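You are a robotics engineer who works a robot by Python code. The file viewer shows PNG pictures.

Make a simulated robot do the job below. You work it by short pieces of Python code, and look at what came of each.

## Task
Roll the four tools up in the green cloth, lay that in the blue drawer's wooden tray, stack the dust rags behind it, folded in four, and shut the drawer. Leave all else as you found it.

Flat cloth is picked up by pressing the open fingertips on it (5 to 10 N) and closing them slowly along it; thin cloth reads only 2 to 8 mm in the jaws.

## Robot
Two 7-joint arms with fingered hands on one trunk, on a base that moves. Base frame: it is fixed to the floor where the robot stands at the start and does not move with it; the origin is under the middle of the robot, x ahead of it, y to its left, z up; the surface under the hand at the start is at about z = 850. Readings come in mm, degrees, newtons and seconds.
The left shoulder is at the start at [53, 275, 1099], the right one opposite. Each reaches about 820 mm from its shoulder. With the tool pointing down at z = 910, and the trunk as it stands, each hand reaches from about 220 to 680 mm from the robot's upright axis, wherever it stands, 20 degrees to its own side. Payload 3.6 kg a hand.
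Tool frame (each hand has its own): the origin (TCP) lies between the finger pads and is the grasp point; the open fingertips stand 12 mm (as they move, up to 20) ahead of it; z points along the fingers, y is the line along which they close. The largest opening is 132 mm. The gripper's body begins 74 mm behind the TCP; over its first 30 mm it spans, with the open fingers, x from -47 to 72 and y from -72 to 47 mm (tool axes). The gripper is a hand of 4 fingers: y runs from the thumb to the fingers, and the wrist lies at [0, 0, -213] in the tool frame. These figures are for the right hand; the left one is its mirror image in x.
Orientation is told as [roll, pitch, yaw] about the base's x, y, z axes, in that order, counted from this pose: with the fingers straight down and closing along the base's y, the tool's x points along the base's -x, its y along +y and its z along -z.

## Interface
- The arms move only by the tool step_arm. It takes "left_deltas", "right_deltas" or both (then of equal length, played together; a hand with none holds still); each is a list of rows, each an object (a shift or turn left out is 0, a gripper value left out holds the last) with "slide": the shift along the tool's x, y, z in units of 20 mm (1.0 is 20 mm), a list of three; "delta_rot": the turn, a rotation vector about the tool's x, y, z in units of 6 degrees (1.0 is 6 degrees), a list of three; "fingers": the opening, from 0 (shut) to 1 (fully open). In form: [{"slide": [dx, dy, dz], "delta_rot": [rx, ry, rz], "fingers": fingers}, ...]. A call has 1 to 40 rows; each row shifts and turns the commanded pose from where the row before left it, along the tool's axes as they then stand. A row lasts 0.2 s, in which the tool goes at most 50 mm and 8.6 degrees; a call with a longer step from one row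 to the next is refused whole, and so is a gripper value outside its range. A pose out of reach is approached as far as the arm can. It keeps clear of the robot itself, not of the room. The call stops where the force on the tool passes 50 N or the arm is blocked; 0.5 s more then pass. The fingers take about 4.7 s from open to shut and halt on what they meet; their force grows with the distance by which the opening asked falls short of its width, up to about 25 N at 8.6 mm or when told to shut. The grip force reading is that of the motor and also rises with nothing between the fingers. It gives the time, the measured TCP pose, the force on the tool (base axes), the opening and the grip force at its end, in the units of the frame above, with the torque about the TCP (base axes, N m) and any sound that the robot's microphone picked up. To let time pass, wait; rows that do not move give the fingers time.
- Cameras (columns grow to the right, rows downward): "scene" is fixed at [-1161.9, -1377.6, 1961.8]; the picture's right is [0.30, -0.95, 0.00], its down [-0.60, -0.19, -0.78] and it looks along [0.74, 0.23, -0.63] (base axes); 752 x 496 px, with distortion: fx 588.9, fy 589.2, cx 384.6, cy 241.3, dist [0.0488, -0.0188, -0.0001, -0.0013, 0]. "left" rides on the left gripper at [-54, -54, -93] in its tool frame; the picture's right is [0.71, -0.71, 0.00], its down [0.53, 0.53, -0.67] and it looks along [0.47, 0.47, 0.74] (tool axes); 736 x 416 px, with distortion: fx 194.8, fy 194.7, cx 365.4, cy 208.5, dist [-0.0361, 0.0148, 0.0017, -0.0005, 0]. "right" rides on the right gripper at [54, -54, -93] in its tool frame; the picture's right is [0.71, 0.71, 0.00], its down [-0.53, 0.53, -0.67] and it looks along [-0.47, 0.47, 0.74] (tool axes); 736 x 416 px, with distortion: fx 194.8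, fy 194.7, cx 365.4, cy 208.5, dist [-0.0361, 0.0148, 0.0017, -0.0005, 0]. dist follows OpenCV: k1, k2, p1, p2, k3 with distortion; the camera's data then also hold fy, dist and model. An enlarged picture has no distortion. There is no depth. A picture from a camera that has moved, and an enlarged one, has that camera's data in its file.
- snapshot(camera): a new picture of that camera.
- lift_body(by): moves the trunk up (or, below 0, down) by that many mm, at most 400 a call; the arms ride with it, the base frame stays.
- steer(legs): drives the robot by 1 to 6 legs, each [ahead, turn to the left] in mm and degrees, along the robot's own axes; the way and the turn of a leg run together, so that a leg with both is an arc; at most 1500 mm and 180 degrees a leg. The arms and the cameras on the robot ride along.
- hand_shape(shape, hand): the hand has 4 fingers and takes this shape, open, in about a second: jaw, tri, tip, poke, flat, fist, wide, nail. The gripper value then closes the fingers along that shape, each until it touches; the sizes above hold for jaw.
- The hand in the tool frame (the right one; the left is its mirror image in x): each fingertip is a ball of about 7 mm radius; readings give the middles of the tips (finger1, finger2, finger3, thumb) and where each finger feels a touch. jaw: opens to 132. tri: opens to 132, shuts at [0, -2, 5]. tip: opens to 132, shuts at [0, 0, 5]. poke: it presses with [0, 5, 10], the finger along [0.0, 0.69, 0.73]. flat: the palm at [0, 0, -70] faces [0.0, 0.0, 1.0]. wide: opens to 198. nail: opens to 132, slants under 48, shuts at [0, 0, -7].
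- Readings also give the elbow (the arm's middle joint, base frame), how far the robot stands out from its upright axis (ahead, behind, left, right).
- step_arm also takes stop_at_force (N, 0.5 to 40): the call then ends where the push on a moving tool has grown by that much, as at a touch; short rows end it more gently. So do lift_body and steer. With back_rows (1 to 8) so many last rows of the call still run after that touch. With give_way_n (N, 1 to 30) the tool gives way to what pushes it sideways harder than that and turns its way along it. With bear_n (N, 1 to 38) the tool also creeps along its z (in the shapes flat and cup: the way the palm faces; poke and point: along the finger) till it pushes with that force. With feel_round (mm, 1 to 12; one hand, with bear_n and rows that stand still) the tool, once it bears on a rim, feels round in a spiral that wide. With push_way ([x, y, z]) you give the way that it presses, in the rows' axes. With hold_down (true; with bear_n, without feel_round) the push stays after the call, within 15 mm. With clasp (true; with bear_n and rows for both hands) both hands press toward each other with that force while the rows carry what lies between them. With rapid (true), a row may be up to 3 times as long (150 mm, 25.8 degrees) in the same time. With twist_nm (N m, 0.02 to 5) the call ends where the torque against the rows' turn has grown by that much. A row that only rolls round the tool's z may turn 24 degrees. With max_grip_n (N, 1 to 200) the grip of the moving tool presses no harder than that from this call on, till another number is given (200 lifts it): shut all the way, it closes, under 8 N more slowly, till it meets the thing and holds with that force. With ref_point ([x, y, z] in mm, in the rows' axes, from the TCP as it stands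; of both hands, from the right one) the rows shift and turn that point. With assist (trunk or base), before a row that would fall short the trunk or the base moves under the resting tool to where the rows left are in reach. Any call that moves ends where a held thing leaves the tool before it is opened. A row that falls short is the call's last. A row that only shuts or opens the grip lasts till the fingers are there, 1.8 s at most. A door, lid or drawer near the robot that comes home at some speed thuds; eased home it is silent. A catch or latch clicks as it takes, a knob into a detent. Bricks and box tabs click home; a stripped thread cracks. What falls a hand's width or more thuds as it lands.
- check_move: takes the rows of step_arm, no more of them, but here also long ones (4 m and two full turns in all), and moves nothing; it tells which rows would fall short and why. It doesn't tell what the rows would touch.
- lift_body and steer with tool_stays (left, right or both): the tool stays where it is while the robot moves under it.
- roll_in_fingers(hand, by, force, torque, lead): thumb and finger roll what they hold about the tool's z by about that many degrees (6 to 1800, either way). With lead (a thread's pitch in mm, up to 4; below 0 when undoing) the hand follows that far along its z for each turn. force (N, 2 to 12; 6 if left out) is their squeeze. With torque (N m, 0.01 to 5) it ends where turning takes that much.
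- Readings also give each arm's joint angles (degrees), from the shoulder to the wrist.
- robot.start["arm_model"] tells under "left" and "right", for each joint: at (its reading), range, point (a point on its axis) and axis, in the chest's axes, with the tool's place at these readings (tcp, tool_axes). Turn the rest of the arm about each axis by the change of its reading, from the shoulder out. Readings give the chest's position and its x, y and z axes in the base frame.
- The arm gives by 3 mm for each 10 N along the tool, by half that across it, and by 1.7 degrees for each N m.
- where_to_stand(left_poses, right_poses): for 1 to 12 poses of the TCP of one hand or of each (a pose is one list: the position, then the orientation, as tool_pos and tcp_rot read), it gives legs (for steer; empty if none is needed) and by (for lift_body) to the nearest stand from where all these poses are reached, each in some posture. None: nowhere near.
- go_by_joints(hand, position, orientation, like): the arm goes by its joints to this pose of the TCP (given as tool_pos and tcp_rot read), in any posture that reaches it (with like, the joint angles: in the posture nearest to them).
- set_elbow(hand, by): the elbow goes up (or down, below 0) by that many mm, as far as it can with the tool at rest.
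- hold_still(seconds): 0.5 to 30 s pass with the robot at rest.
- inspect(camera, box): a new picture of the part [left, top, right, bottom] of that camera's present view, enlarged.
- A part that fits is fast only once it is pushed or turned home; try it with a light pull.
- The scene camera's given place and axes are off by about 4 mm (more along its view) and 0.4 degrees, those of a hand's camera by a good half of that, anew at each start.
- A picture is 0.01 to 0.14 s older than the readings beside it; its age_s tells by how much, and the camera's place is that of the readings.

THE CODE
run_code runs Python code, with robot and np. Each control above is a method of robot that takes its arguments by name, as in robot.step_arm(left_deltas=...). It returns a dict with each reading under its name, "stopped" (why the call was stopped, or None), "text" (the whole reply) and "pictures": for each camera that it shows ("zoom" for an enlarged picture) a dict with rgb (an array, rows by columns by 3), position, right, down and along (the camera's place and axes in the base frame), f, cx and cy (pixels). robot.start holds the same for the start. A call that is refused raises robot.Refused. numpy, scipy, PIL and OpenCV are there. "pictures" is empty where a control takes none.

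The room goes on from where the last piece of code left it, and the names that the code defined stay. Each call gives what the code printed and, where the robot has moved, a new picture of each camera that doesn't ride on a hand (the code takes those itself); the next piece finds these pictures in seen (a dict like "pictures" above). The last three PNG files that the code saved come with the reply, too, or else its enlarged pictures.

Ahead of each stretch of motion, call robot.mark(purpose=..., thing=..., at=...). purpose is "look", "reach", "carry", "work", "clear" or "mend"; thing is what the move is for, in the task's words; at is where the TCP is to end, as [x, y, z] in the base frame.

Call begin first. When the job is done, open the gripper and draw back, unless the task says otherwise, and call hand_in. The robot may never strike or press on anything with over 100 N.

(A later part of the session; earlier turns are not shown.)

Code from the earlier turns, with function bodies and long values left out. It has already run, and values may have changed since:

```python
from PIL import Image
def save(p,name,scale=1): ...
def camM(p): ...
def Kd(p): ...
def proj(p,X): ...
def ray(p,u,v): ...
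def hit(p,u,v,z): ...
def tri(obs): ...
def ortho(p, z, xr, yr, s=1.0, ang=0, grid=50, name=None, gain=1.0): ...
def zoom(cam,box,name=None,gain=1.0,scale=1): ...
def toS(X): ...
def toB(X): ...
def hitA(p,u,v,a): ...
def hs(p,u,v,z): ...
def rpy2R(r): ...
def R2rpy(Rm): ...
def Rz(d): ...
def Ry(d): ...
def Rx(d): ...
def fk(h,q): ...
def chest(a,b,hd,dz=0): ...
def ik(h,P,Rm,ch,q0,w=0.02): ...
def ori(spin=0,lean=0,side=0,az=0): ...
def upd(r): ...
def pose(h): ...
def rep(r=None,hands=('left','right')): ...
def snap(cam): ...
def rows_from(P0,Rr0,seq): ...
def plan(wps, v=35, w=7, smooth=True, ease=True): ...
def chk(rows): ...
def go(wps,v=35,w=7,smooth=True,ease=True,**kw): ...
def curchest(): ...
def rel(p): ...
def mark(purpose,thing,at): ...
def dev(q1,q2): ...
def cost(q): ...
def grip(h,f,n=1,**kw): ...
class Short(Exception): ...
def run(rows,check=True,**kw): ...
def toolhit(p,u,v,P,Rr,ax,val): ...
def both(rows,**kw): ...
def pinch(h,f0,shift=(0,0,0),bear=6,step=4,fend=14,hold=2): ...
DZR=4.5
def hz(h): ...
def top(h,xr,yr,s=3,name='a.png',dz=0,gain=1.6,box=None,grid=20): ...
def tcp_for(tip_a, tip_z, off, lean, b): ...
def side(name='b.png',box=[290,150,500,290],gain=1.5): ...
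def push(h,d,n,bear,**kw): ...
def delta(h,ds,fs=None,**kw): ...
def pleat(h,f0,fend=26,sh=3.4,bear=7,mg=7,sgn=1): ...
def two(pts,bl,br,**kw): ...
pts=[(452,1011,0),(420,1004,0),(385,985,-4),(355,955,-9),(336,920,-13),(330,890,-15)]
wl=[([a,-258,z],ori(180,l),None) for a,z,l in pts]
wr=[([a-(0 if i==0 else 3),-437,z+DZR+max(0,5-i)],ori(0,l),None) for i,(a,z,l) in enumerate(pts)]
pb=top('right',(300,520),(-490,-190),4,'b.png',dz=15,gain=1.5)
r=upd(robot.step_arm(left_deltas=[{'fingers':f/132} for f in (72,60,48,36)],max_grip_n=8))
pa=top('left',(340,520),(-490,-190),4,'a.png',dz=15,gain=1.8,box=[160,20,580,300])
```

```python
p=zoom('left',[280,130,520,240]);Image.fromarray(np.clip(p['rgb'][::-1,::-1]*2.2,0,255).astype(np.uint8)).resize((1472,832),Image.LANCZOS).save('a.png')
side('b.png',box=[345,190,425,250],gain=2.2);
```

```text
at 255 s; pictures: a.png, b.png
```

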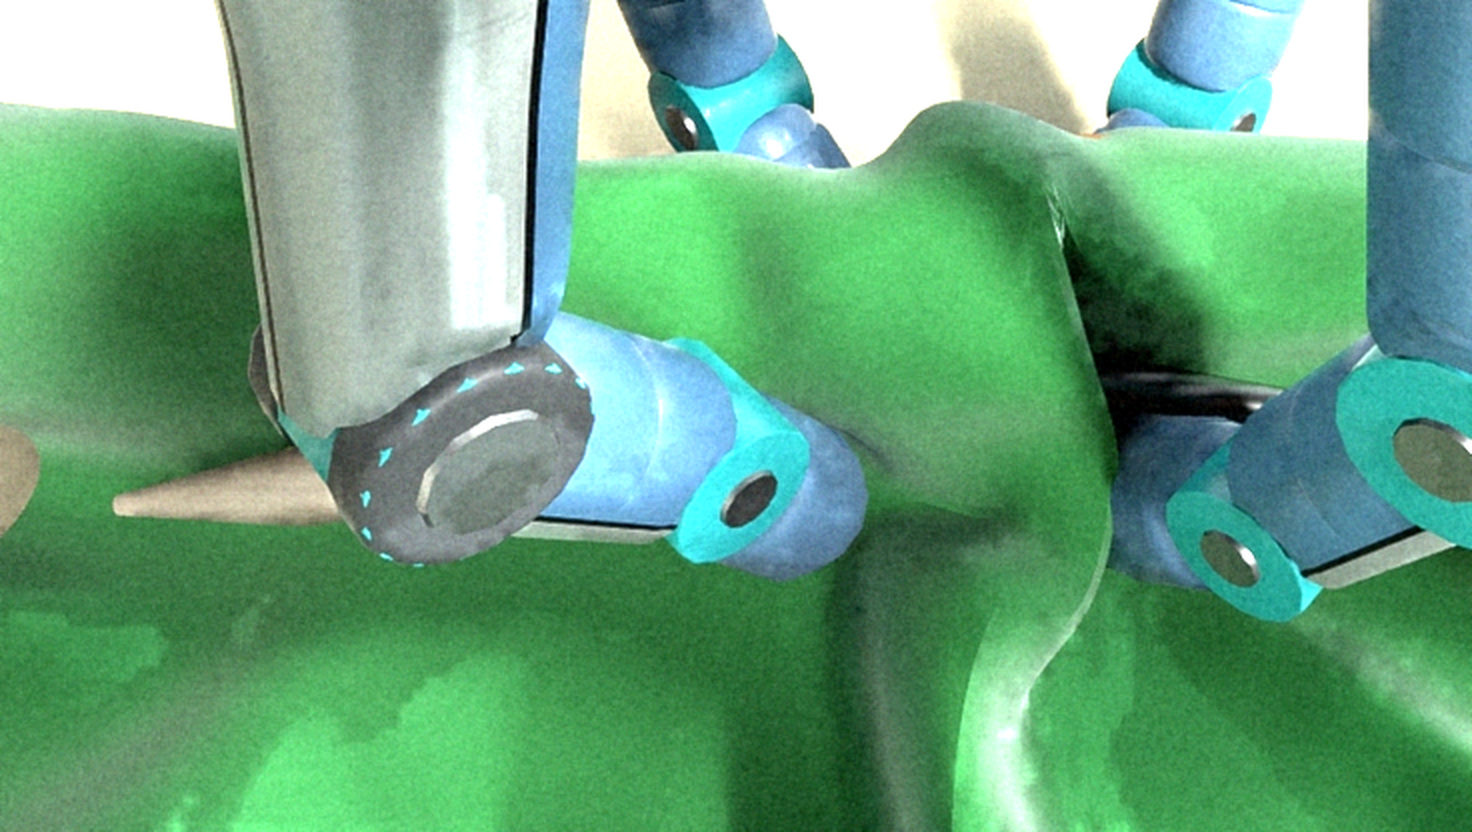

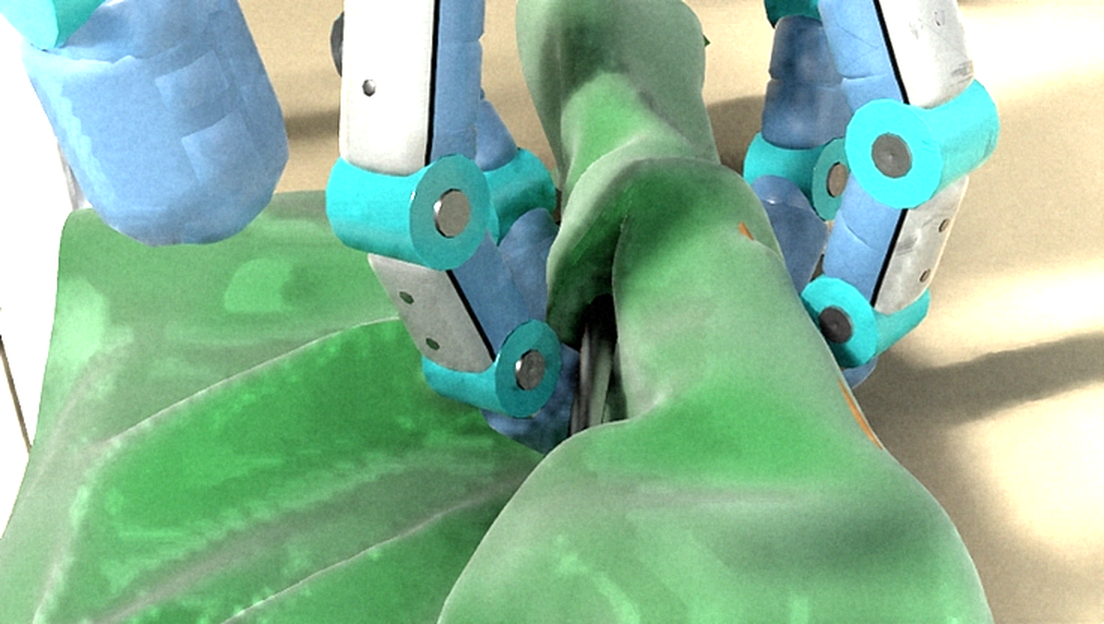

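```python
mark('mend','green cloth roll',[440,-343,915])
r=delta('left',[[0,0,2],[0,0,1],[0,0,1],[0,0,2],[0,0,4],[0,0,10],[0,0,15],[0,0,15]],[48,54,60,66,72,78,84,84]);rep(hands=['left'])
p=zoom('left',[250,90,500,250]);Image.fromarray(np.clip(p['rgb'][::-1,::-1]*2.0,0,255).astype(np.uint8)).resize((1472,832),Image.LANCZOS).save('a.png')
side('b.png',box=[320,170,450,260],gain=1.8);
```

```text
t 257.3 stopped None
left [ 436.9 -342.7  910.9] rpyS [   0.2    0.2 -135.2] F [ 0.9 -0.4  0.1] w 83.9 g 0.1 q [ 93  43 -74 115  96 -87  48] elb [ 419.  -54. 1137.]
base [  55.5 -417.3] -2.1 chest z 1078.5
at 257 s; pictures: scene, a.png, b.png
```

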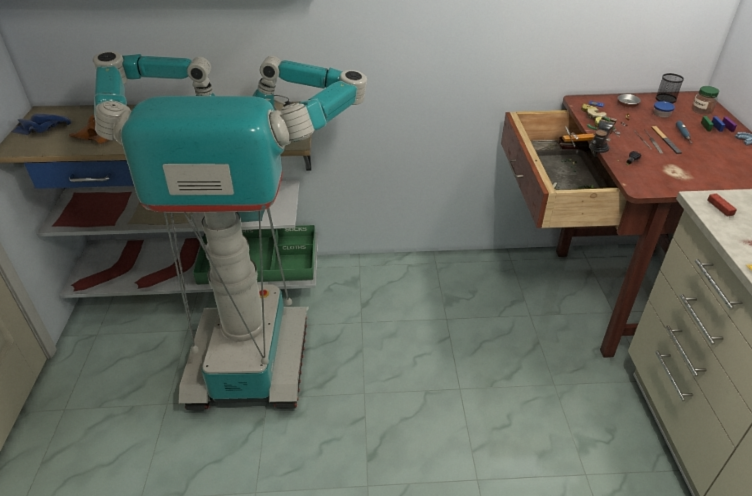

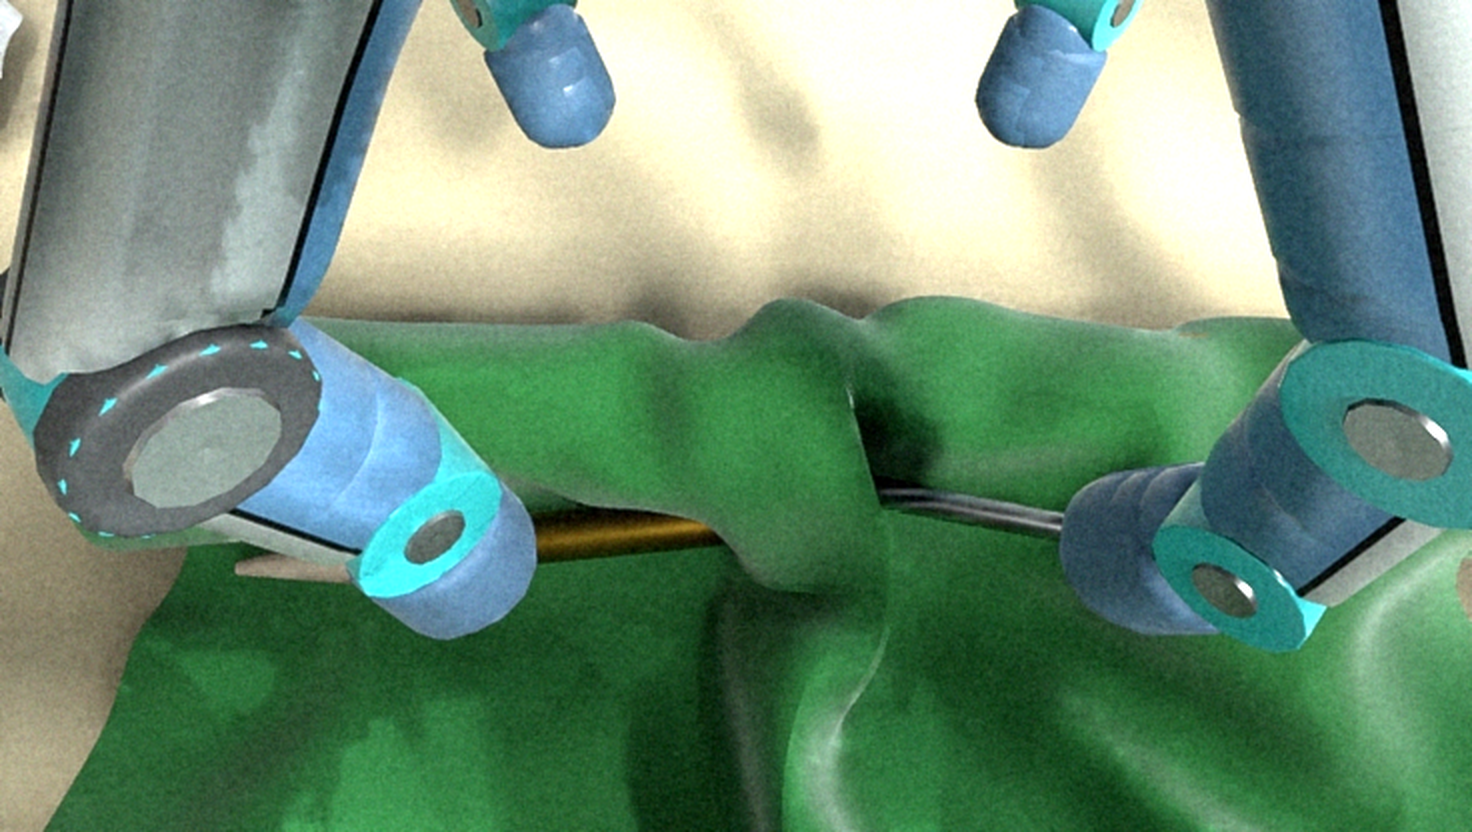

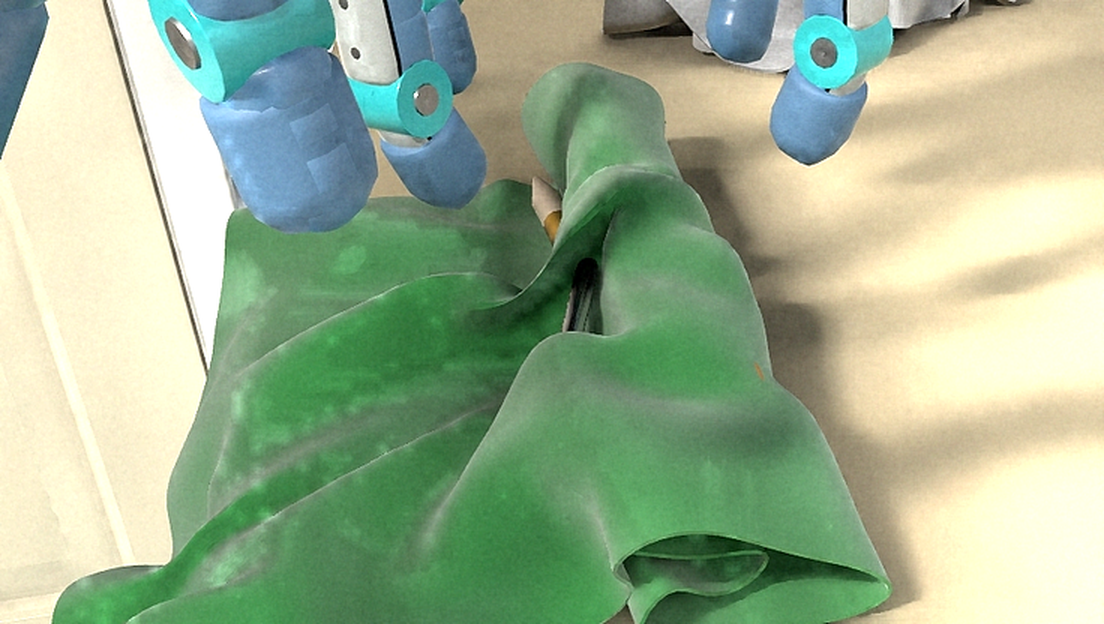

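```python
mark('mend','green cloth',[358,-285,863])
r=go({'left':[([400,-275,915],ori(180,0),None)],'right':[([395,-465,920],ori(0,0),None)]},v=12,w=6)
r=upd(robot.hand_shape(shape='tip',hand='left'))
r=go({'left':[([365,-270,900],ori(180,-5),50)],'right':[([365,-440,904],ori(0,-5),50)]},v=3,w=6);rep()
pa=top('left',(280,500),(-490,-190),4,'a.png',dz=2,gain=2);pb=top('right',(280,500),(-490,-190),4,'b.png',dz=2,gain=1.6)
```

```text
t 264.2 stopped None
left [ 364.7 -270.2  899.9] rpyS [  0.3  -4.7 180. ] F [ 0.7 -0.3  0.2] w 48.6 g 0.1 q [ 87  56 -71 134  99 -86   7] elb [ 388.   20. 1126.]
right [ 364.4 -439.1  904.2] rpyS [-0.3  5.3  0.3] F [0.2 0.5 0. ] w 49.7 g 0.1 q [ 92  27 -70 113  97 -92  12] elb [ 413. -726. 1104.]
base [  55.5 -417.3] -2.1 chest z 1078.5
at 264 s; pictures: scene, a.png, b.png
```

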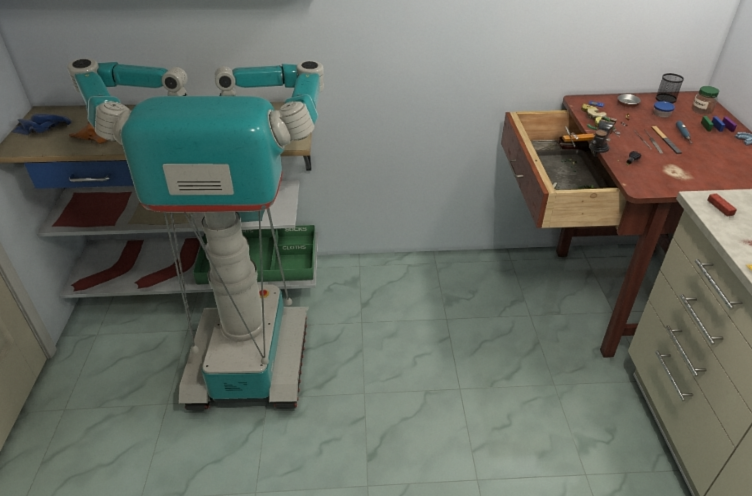

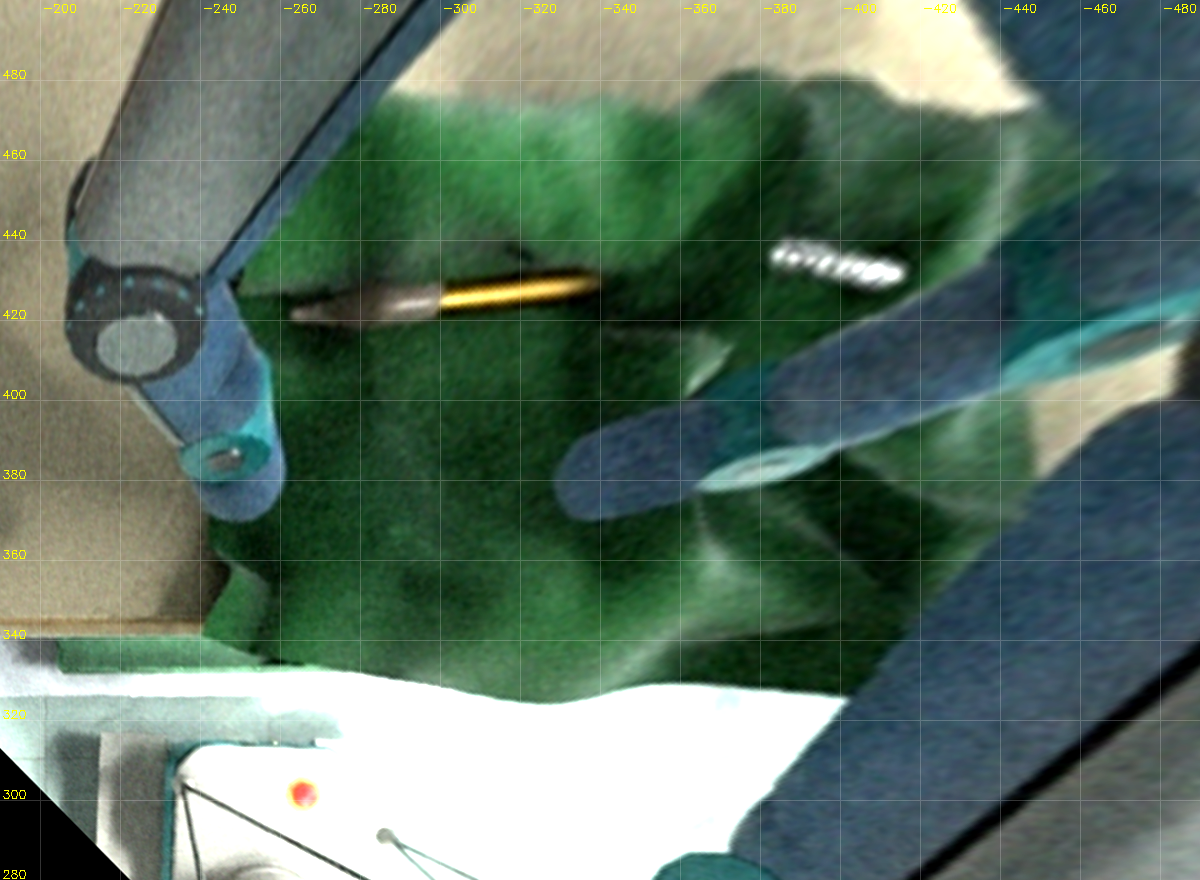

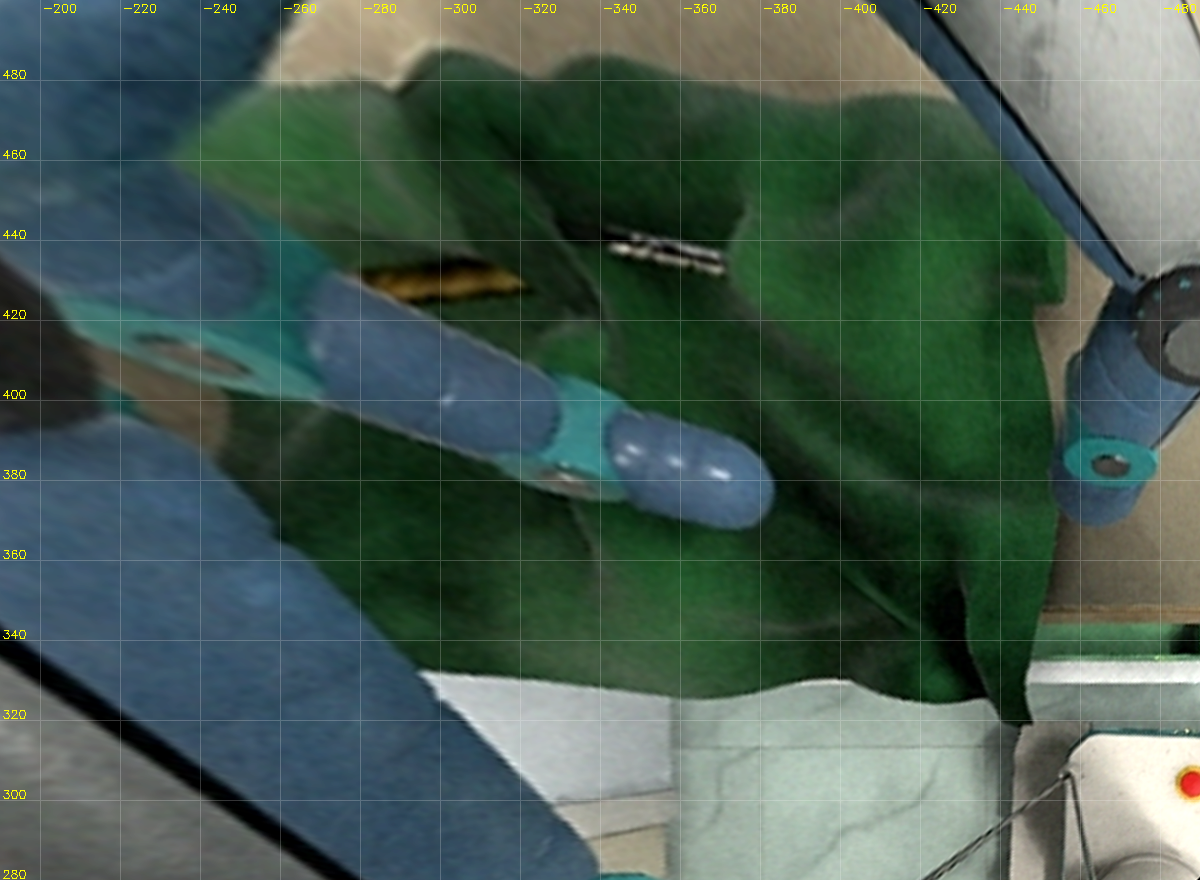

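```python
oL=ori(180,6,0,35);oR=ori(0,6,0,-35)
r=go({'left':[([372,-276,885],oL,48),([372,-276,863],None,48)],'right':[([372,-423,889],oR,48),([372,-423,867.5],None,48)]},v=[10,7],w=7)
fs=list(np.arange(44,25,-4))
r=both([{}]*3+[{'slide':[0,2.5/20,0],'fingers':float(f/132)} for f in fs],bear_n=6,max_grip_n=7);rep();print(r['left_fingertips'],r['right_fingertips'])
zoom('left',[270,110,470,250],'a.png',2.2,1.2);zoom('right',[270,110,470,250],'b.png',1.8,1.2);
```

```text
t 269.2 stopped stopped in row 8 (left hand): the held thing left the tool; the commanded pose is now the measured one
left [ 379.6 -286.2  859. ] rpyS [  -0.1    6.1 -145.1] F [0.9 0.1 0.7] w 25.9 g 7.1 q [ 87  48 -79 134  84 -88  51] elb [ 409.  -16. 1110.]
right [ 380.  -413.6  863.4] rpyS [  0.3  -6.1 -35.1] F [0.4 0.3 0.4] w 25.9 g 7.3 q [ 94  20 -78 111  86 -89  52] elb [ 415. -685. 1104.]
base [  55.5 -417.3] -2.1 chest z 1078.9
[[-92.4, 0.2, -6.1], [0.1, 13.1, 2.2], [93.4, -0.1, -5.4], [-0.8, -16.1, 3.0]] [[86.8, 0.6, -2.2], [0.5, 11.0, 0.8], [-86.9, -0.4, -2.0], [1.1, -13.9, 2.9]]
at 270 s; pictures: scene, a.png, b.png
```

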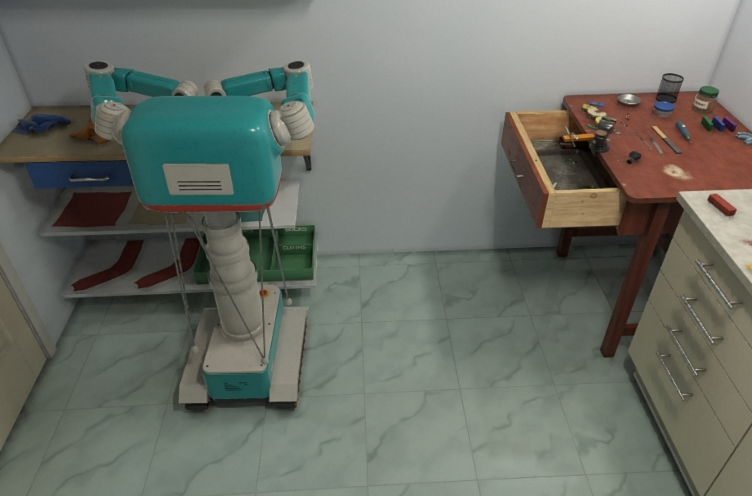

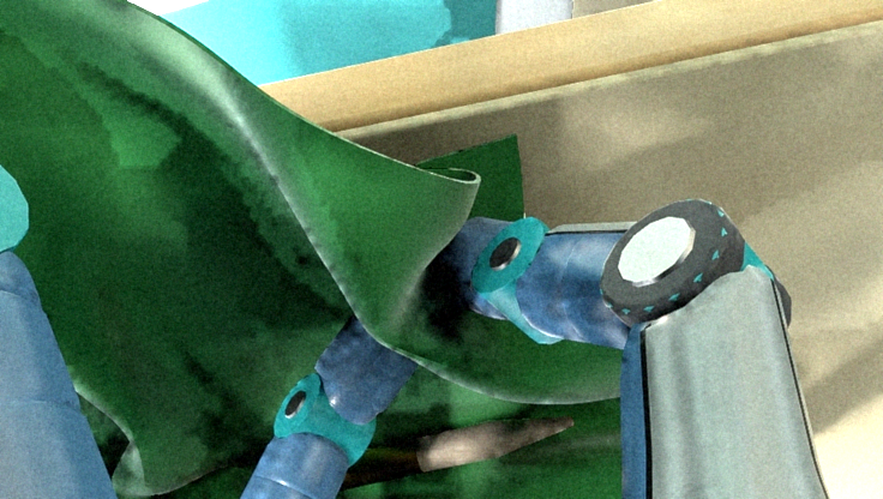

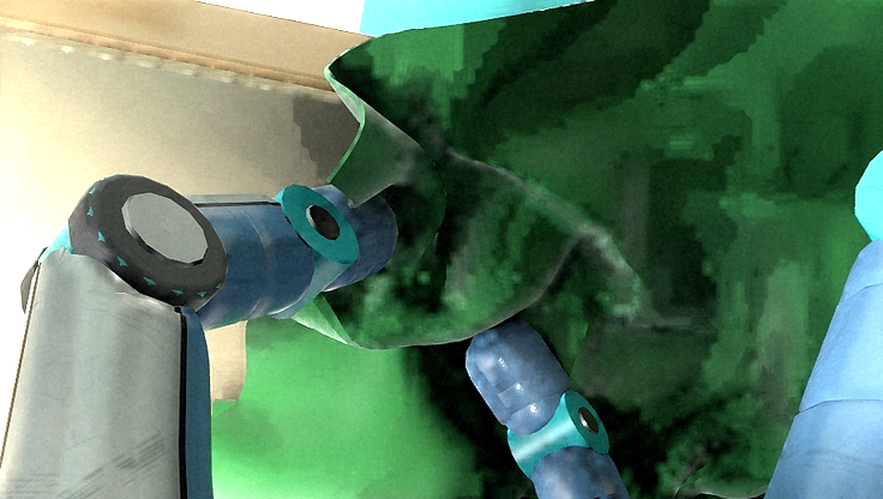

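```python
r=both([{'slide':[0,0,0.04]},{'fingers':0},{}],max_grip_n=15)
r=go({'left':[([372,-278,885],None,None),([368,-266,905],ori(180,0,0,20),None)],'right':[([372,-422,889],None,None),([368,-434,909],ori(0,0,0,-20),None)]},v=6,w=4);rep();print(r['left_fingertips'],r['right_fingertips'])
zoom('left',[220,110,480,300],'a.png',2.2,1.5);zoom('right',[250,110,510,300],'b.png',1.8,1.5);
```

```text
t 279.1 stopped None
left [ 368.2 -266.1  904.7] rpyS [  -0.2   -0.1 -160. ] F [ 1.2 -0.5 -0.1] w 10.4 g 15.2 q [ 88  57 -71 136  96 -87  30] elb [ 387.   22. 1133.]
right [ 368.  -434.4  906.7] rpyS [ -0.2   0.2 -19.7] F [0.4 0.5 0.1] w 28.1 g 0.0 q [ 94  27 -71 115  94 -91  34] elb [ 413. -719. 1117.]
base [  55.4 -417.3] -2.1 chest z 1078.9
[[-74.8, 0.4, 3.9], [0.1, 2.4, 1.1], [77.5, 0.5, 4.5], [0.1, -8.9, 2.0]] [[95.4, -0.2, -8.5], [-0.5, 21.5, 5.3], [-94.8, 0.1, -8.3], [0.4, -21.2, 5.0]]
at 281 s; pictures: scene, a.png, b.png
```

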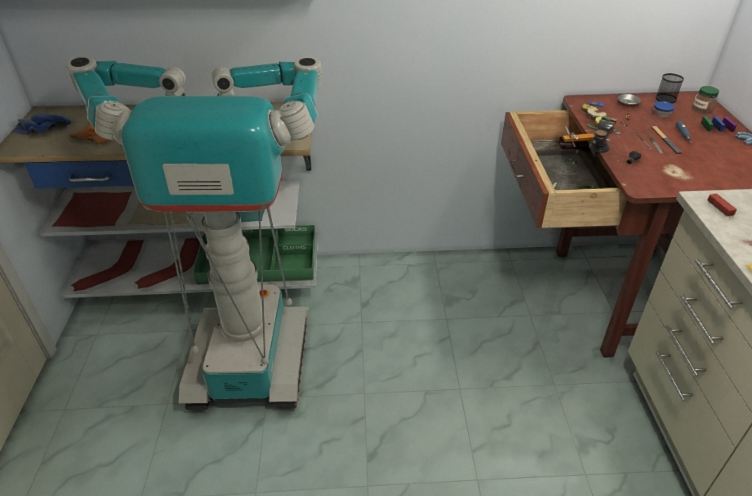

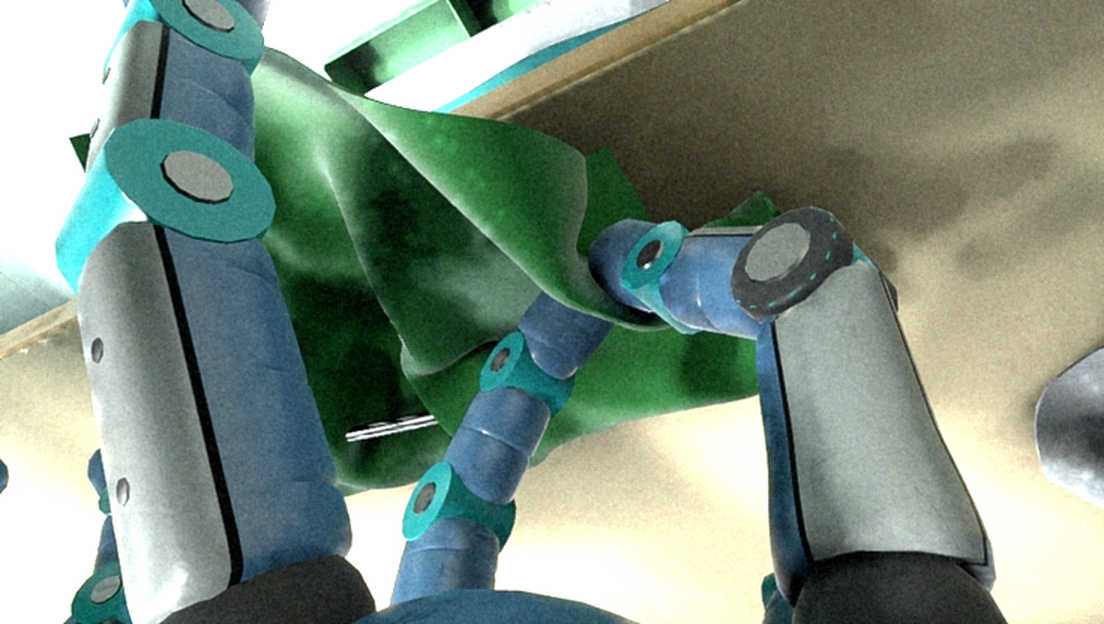

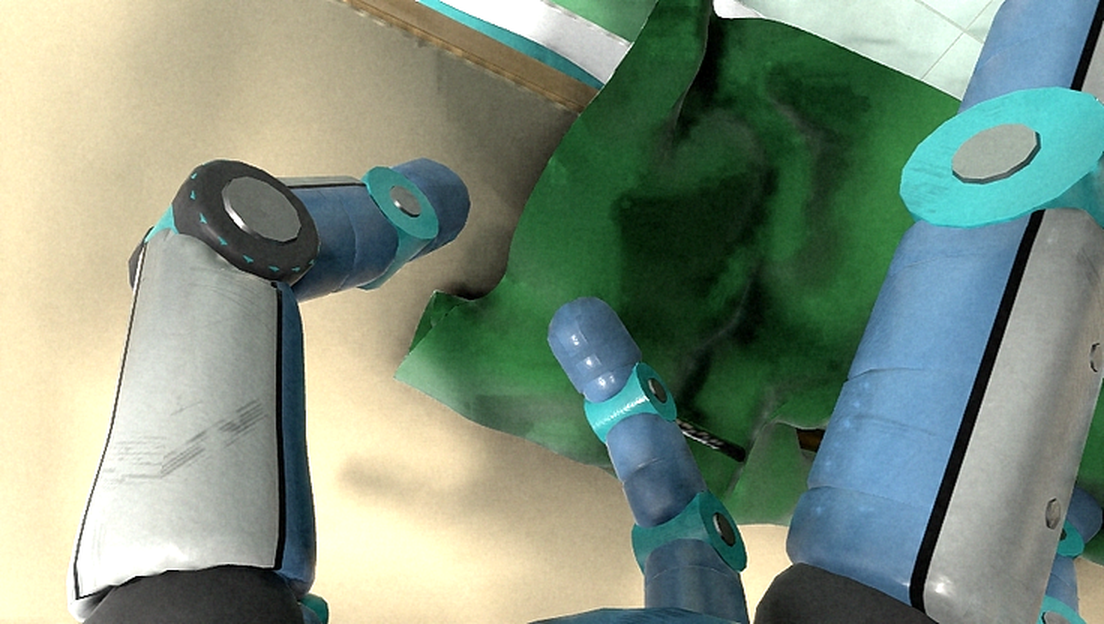

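```python
pb=top('right',(290,490),(-490,-280),4,'b.png',dz=2,gain=1.8,box=[230,60,530,300])
```

```text
at 284 s; pictures: b.png
```

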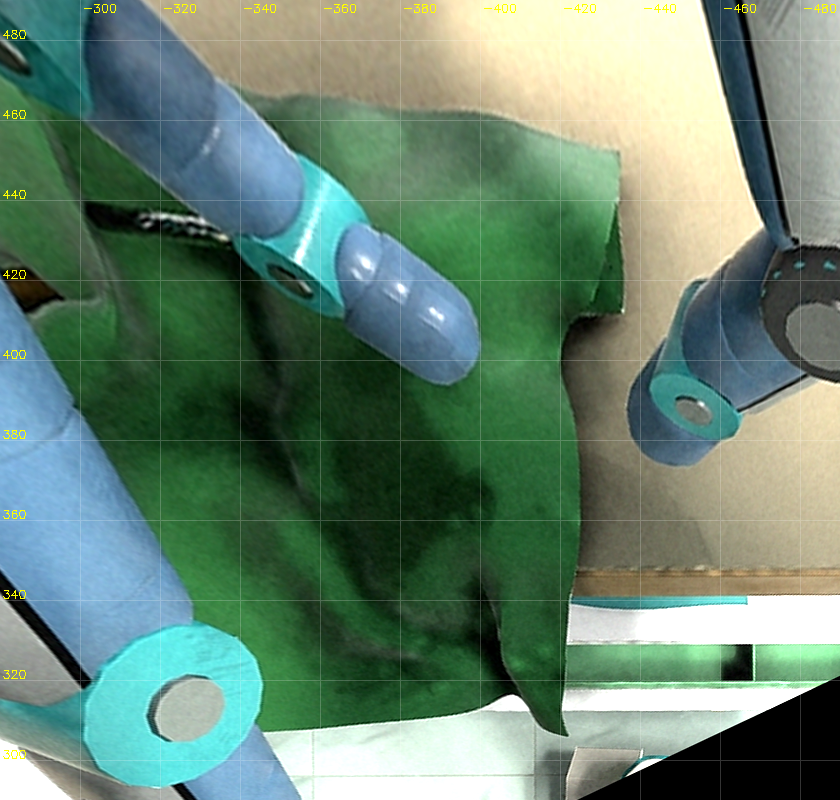

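```python
def shut(h,mg=15,down=0.8):
    r=upd(robot.step_arm(**{h+'_deltas':[{'slide':[0,0,down/20],'fingers':0},{'fingers':0},{}]},max_grip_n=mg))
    for i in range(2):
        t=np.array(r[h+'_fingertips']);gap=t[1,1]-t[3,1]
        if gap<18 and r[h+'_grasp_force']>3: break
        r=upd(robot.step_arm(**{h+'_deltas':[{'fingers':0},{}]},max_grip_n=mg))
    t=np.array(r[h+'_fingertips']);print(h,'shut gap',round(t[1,1]-t[3,1],1),'w',r[h+'_gripper_width'],'g',r[h+'_grasp_force'],r['stopped']);return r
oR=ori(0,6,0,-25)
r=go({'right':[([371,-400,888],oR,48),([371,-396,867.5],None,48)]},v=[8,6],w=7)
r=pleat('right',48,sh=1.0,bear=6);rep(hands=['right']);print(r['right_fingertips'])
zoom('right',[270,110,470,250],'b.png',1.8,1.2)
r=shut('right')
```

```text
t 292.6 stopped None
right [ 374.4 -392.1  862.4] rpyS [ -0.1  -6.1 -25.3] F [-0.9 -1.9  6.3] w 28.4 g 5.4 q [ 95  16 -78 108  85 -89  44] elb [ 414. -664. 1101.]
base [  55.4 -417.3] -2.1 chest z 1079.0
right_touch [None, None, None, [3.5, -16.0, 10.0]]
[[83.1, -0.1, 0.4], [-0.6, 11.9, 1.1], [-82.9, 0.0, 0.9], [0.1, -15.9, 2.3]]
right shut gap 11.9 w 12.2 g 14.9 None
at 294 s; pictures: scene, b.png
```

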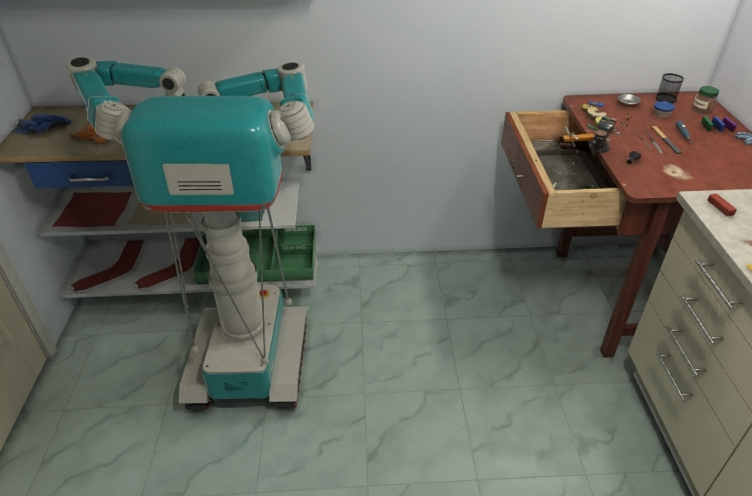

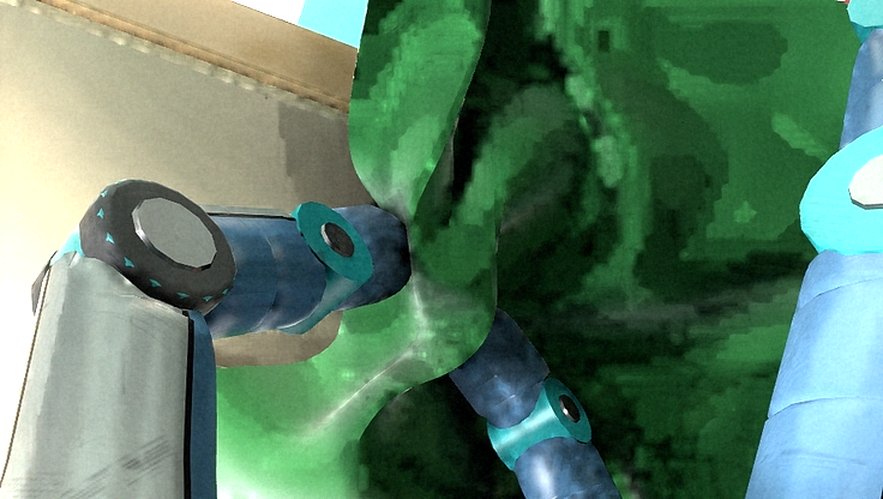

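```python
r=go({'left':[([372,-266,908],None,None),([385,-264,918],ori(180,0,0,10),None)],'right':[([372,-408,892],None,None),([388,-432,922],ori(0,0,0,-10),None)]},v=6,w=4);rep();print(r['left_fingertips'],r['right_fingertips'])
zoom('left',[220,110,480,300],'a.png',2.2,1.5);zoom('right',[250,110,510,300],'b.png',1.8,1.5);
```

```text
t 297.7 stopped None
left [ 385.4 -265.5  918.1] rpyS [   0.1    0.1 -169.9] F [ 1.3 -7.3 -0.6] w 9.7 g 15.2 q [ 88  58 -69 133  98 -88  16] elb [ 385.   24. 1138.]
right [ 388.3 -430.5  919.6] rpyS [ 0.3  0.  -9.8] F [ 0.2  7.4 -0.5] w 9.7 g 15.2 q [ 94  27 -70 111  95 -92  21] elb [ 413. -719. 1121.]
base [  55.5 -417.3] -2.1 chest z 1079.0
[[-74.8, 0.4, 3.9], [-0.3, 4.9, 2.6], [77.5, 0.5, 4.5], [-0.7, -7.0, 2.6]] [[76.1, -0.4, 4.4], [-0.1, 7.6, 2.5], [-75.0, -0.1, 3.2], [0.3, -4.9, 1.0]]
at 298 s; pictures: scene, a.png, b.png
```

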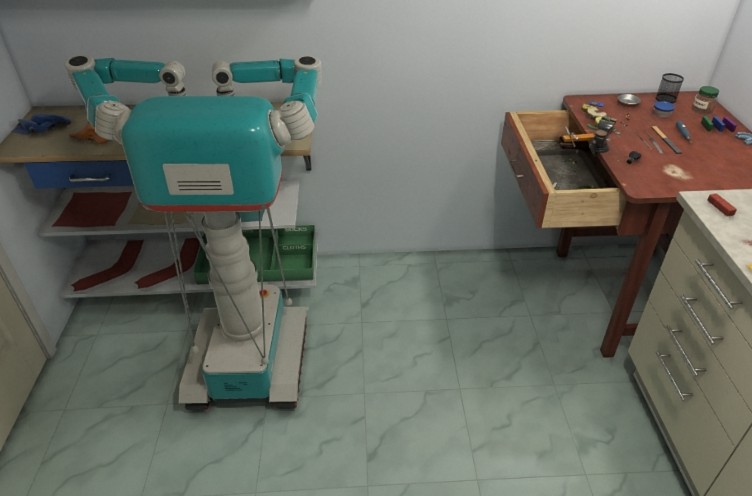

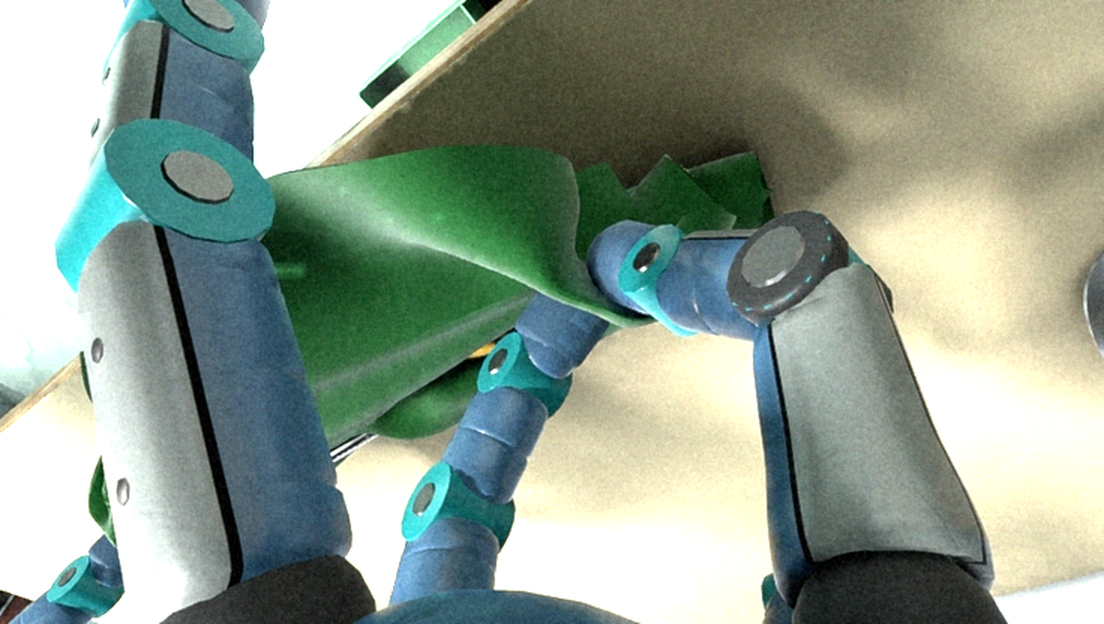

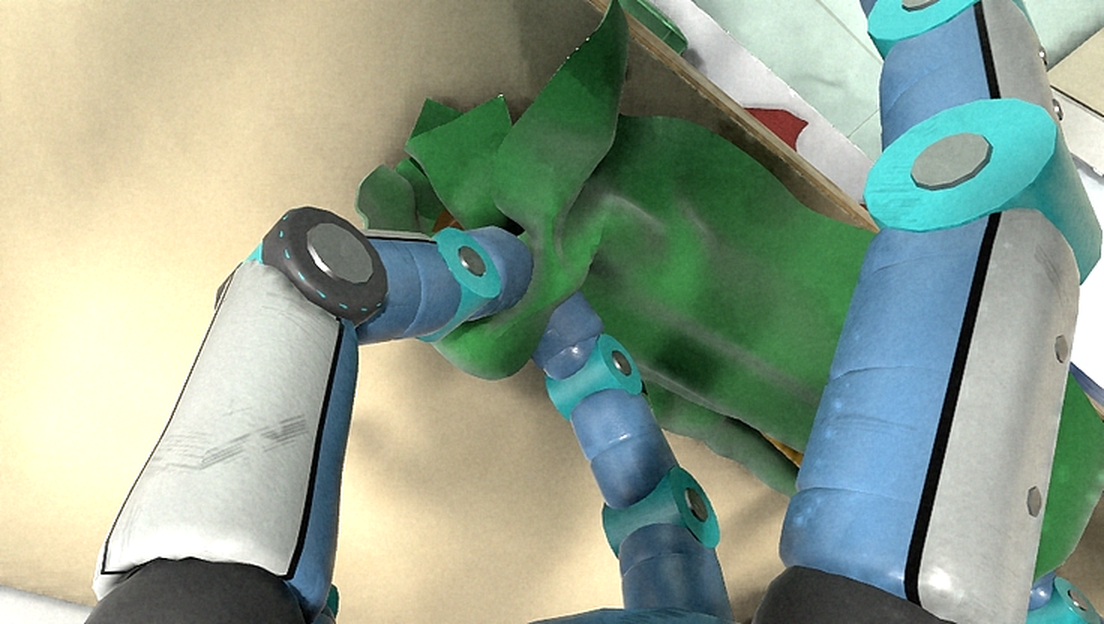

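```python
r=go({'left':[([405,-270,922],None,None),([450,-270,925],ori(180,0,0,0),None),([490,-270,918],None,None)],'right':[([407,-426,926],None,None),([452,-426,929],ori(0,0,0,0),None),([492,-426,922],None,None)]},v=10,w=4);rep()
pa=top('left',(340,560),(-490,-190),4,'a.png',dz=12,gain=2,box=[200,20,500,300]);pb=top('right',(340,560),(-490,-190),4,'b.png',dz=12,gain=1.6,box=[240,20,540,300]);save(pb,'c.png',1.5)
```

```text
t 300.5 stopped None
left [ 490.4 -269.5  917.3] rpyS [ -0.3  -0.2 179.7] F [ 0.9 -2.1  0.1] w 9.4 g 15.0 q [ 88  53 -71 110  96 -90 -13] elb [ 398.    4. 1130.]
right [ 492.3 -427.2  921. ] rpyS [-0.4  0.2  0. ] F [0.1 1.9 0. ] w 9.7 g 15.1 q [ 95  24 -70  87  93 -94 -10] elb [ 415. -704. 1117.]
base [  55.4 -417.3] -2.1 chest z 1078.9
at 301 s; pictures: scene, a.png, b.png, c.png
```

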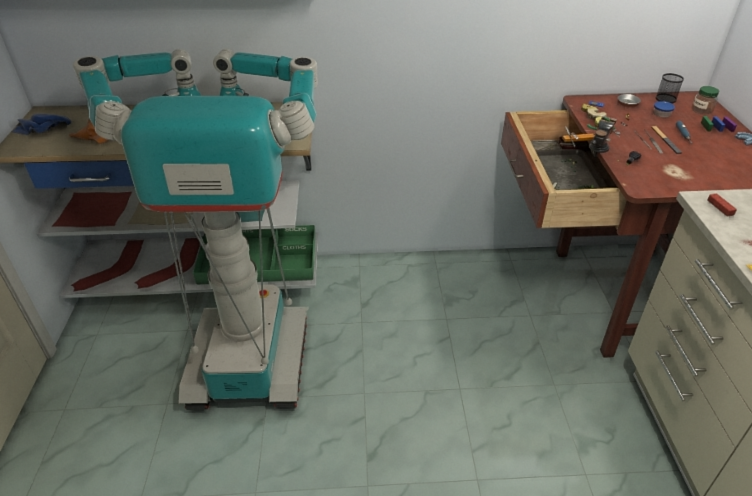

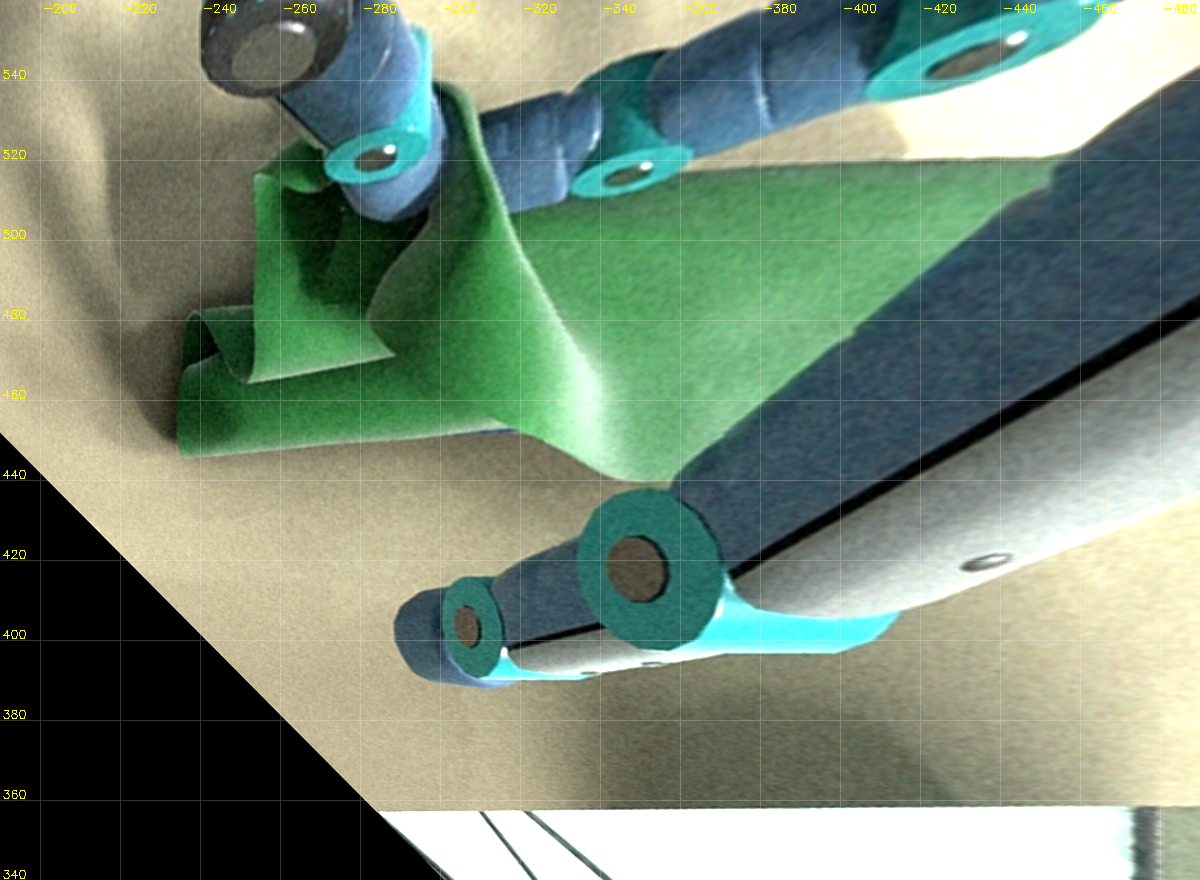

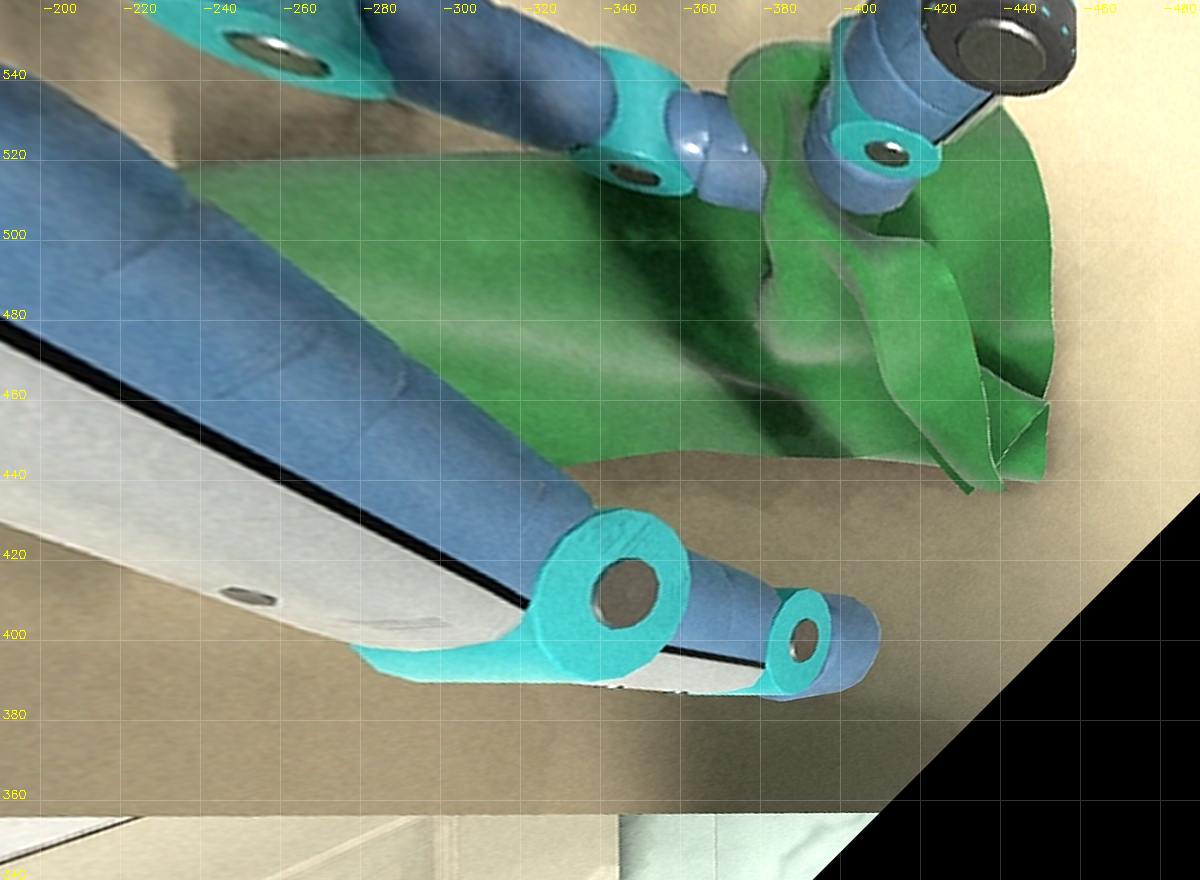

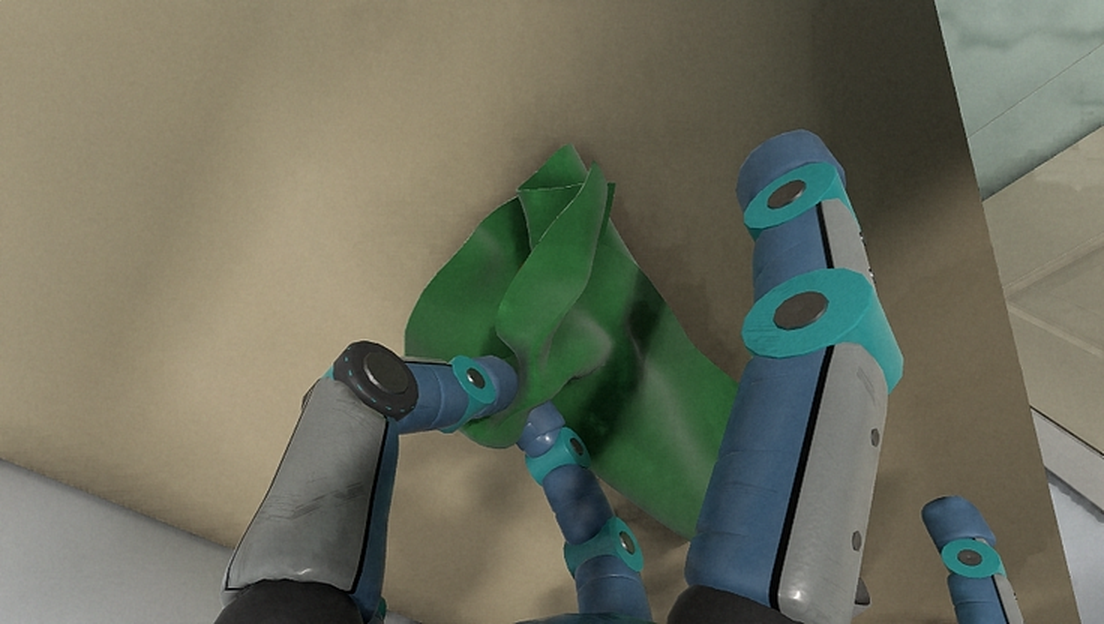

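```python
r=grip('right',40)
r=go({'right':[([492,-450,935],None,80),([480,-570,925],ori(45,0,35),132)]},v=[12,14],w=6);rep()
side('a.png',box=[290,130,470,270],gain=1.6)
```

```text
t 305.3 stopped None
left [ 490.3 -269.2  917.6] rpyS [ -0.3  -0.1 179.7] F [ 1.  -0.4  0.4] w 9.4 g 15.2 q [ 88  53 -71 110  96 -90 -13] elb [ 398.    4. 1130.]
right [ 479.9 -569.6  924.6] rpyS [ 26.5 -24.2  39.1] F [-0.5  0.7  0.9] w 131.0 g 0.1 q [ 64  62 -49 113 104 -69 -77] elb [ 311. -924. 1052.]
base [  55.5 -417.3] -2.1 chest z 1079.1
at 305 s; pictures: scene, a.png
```

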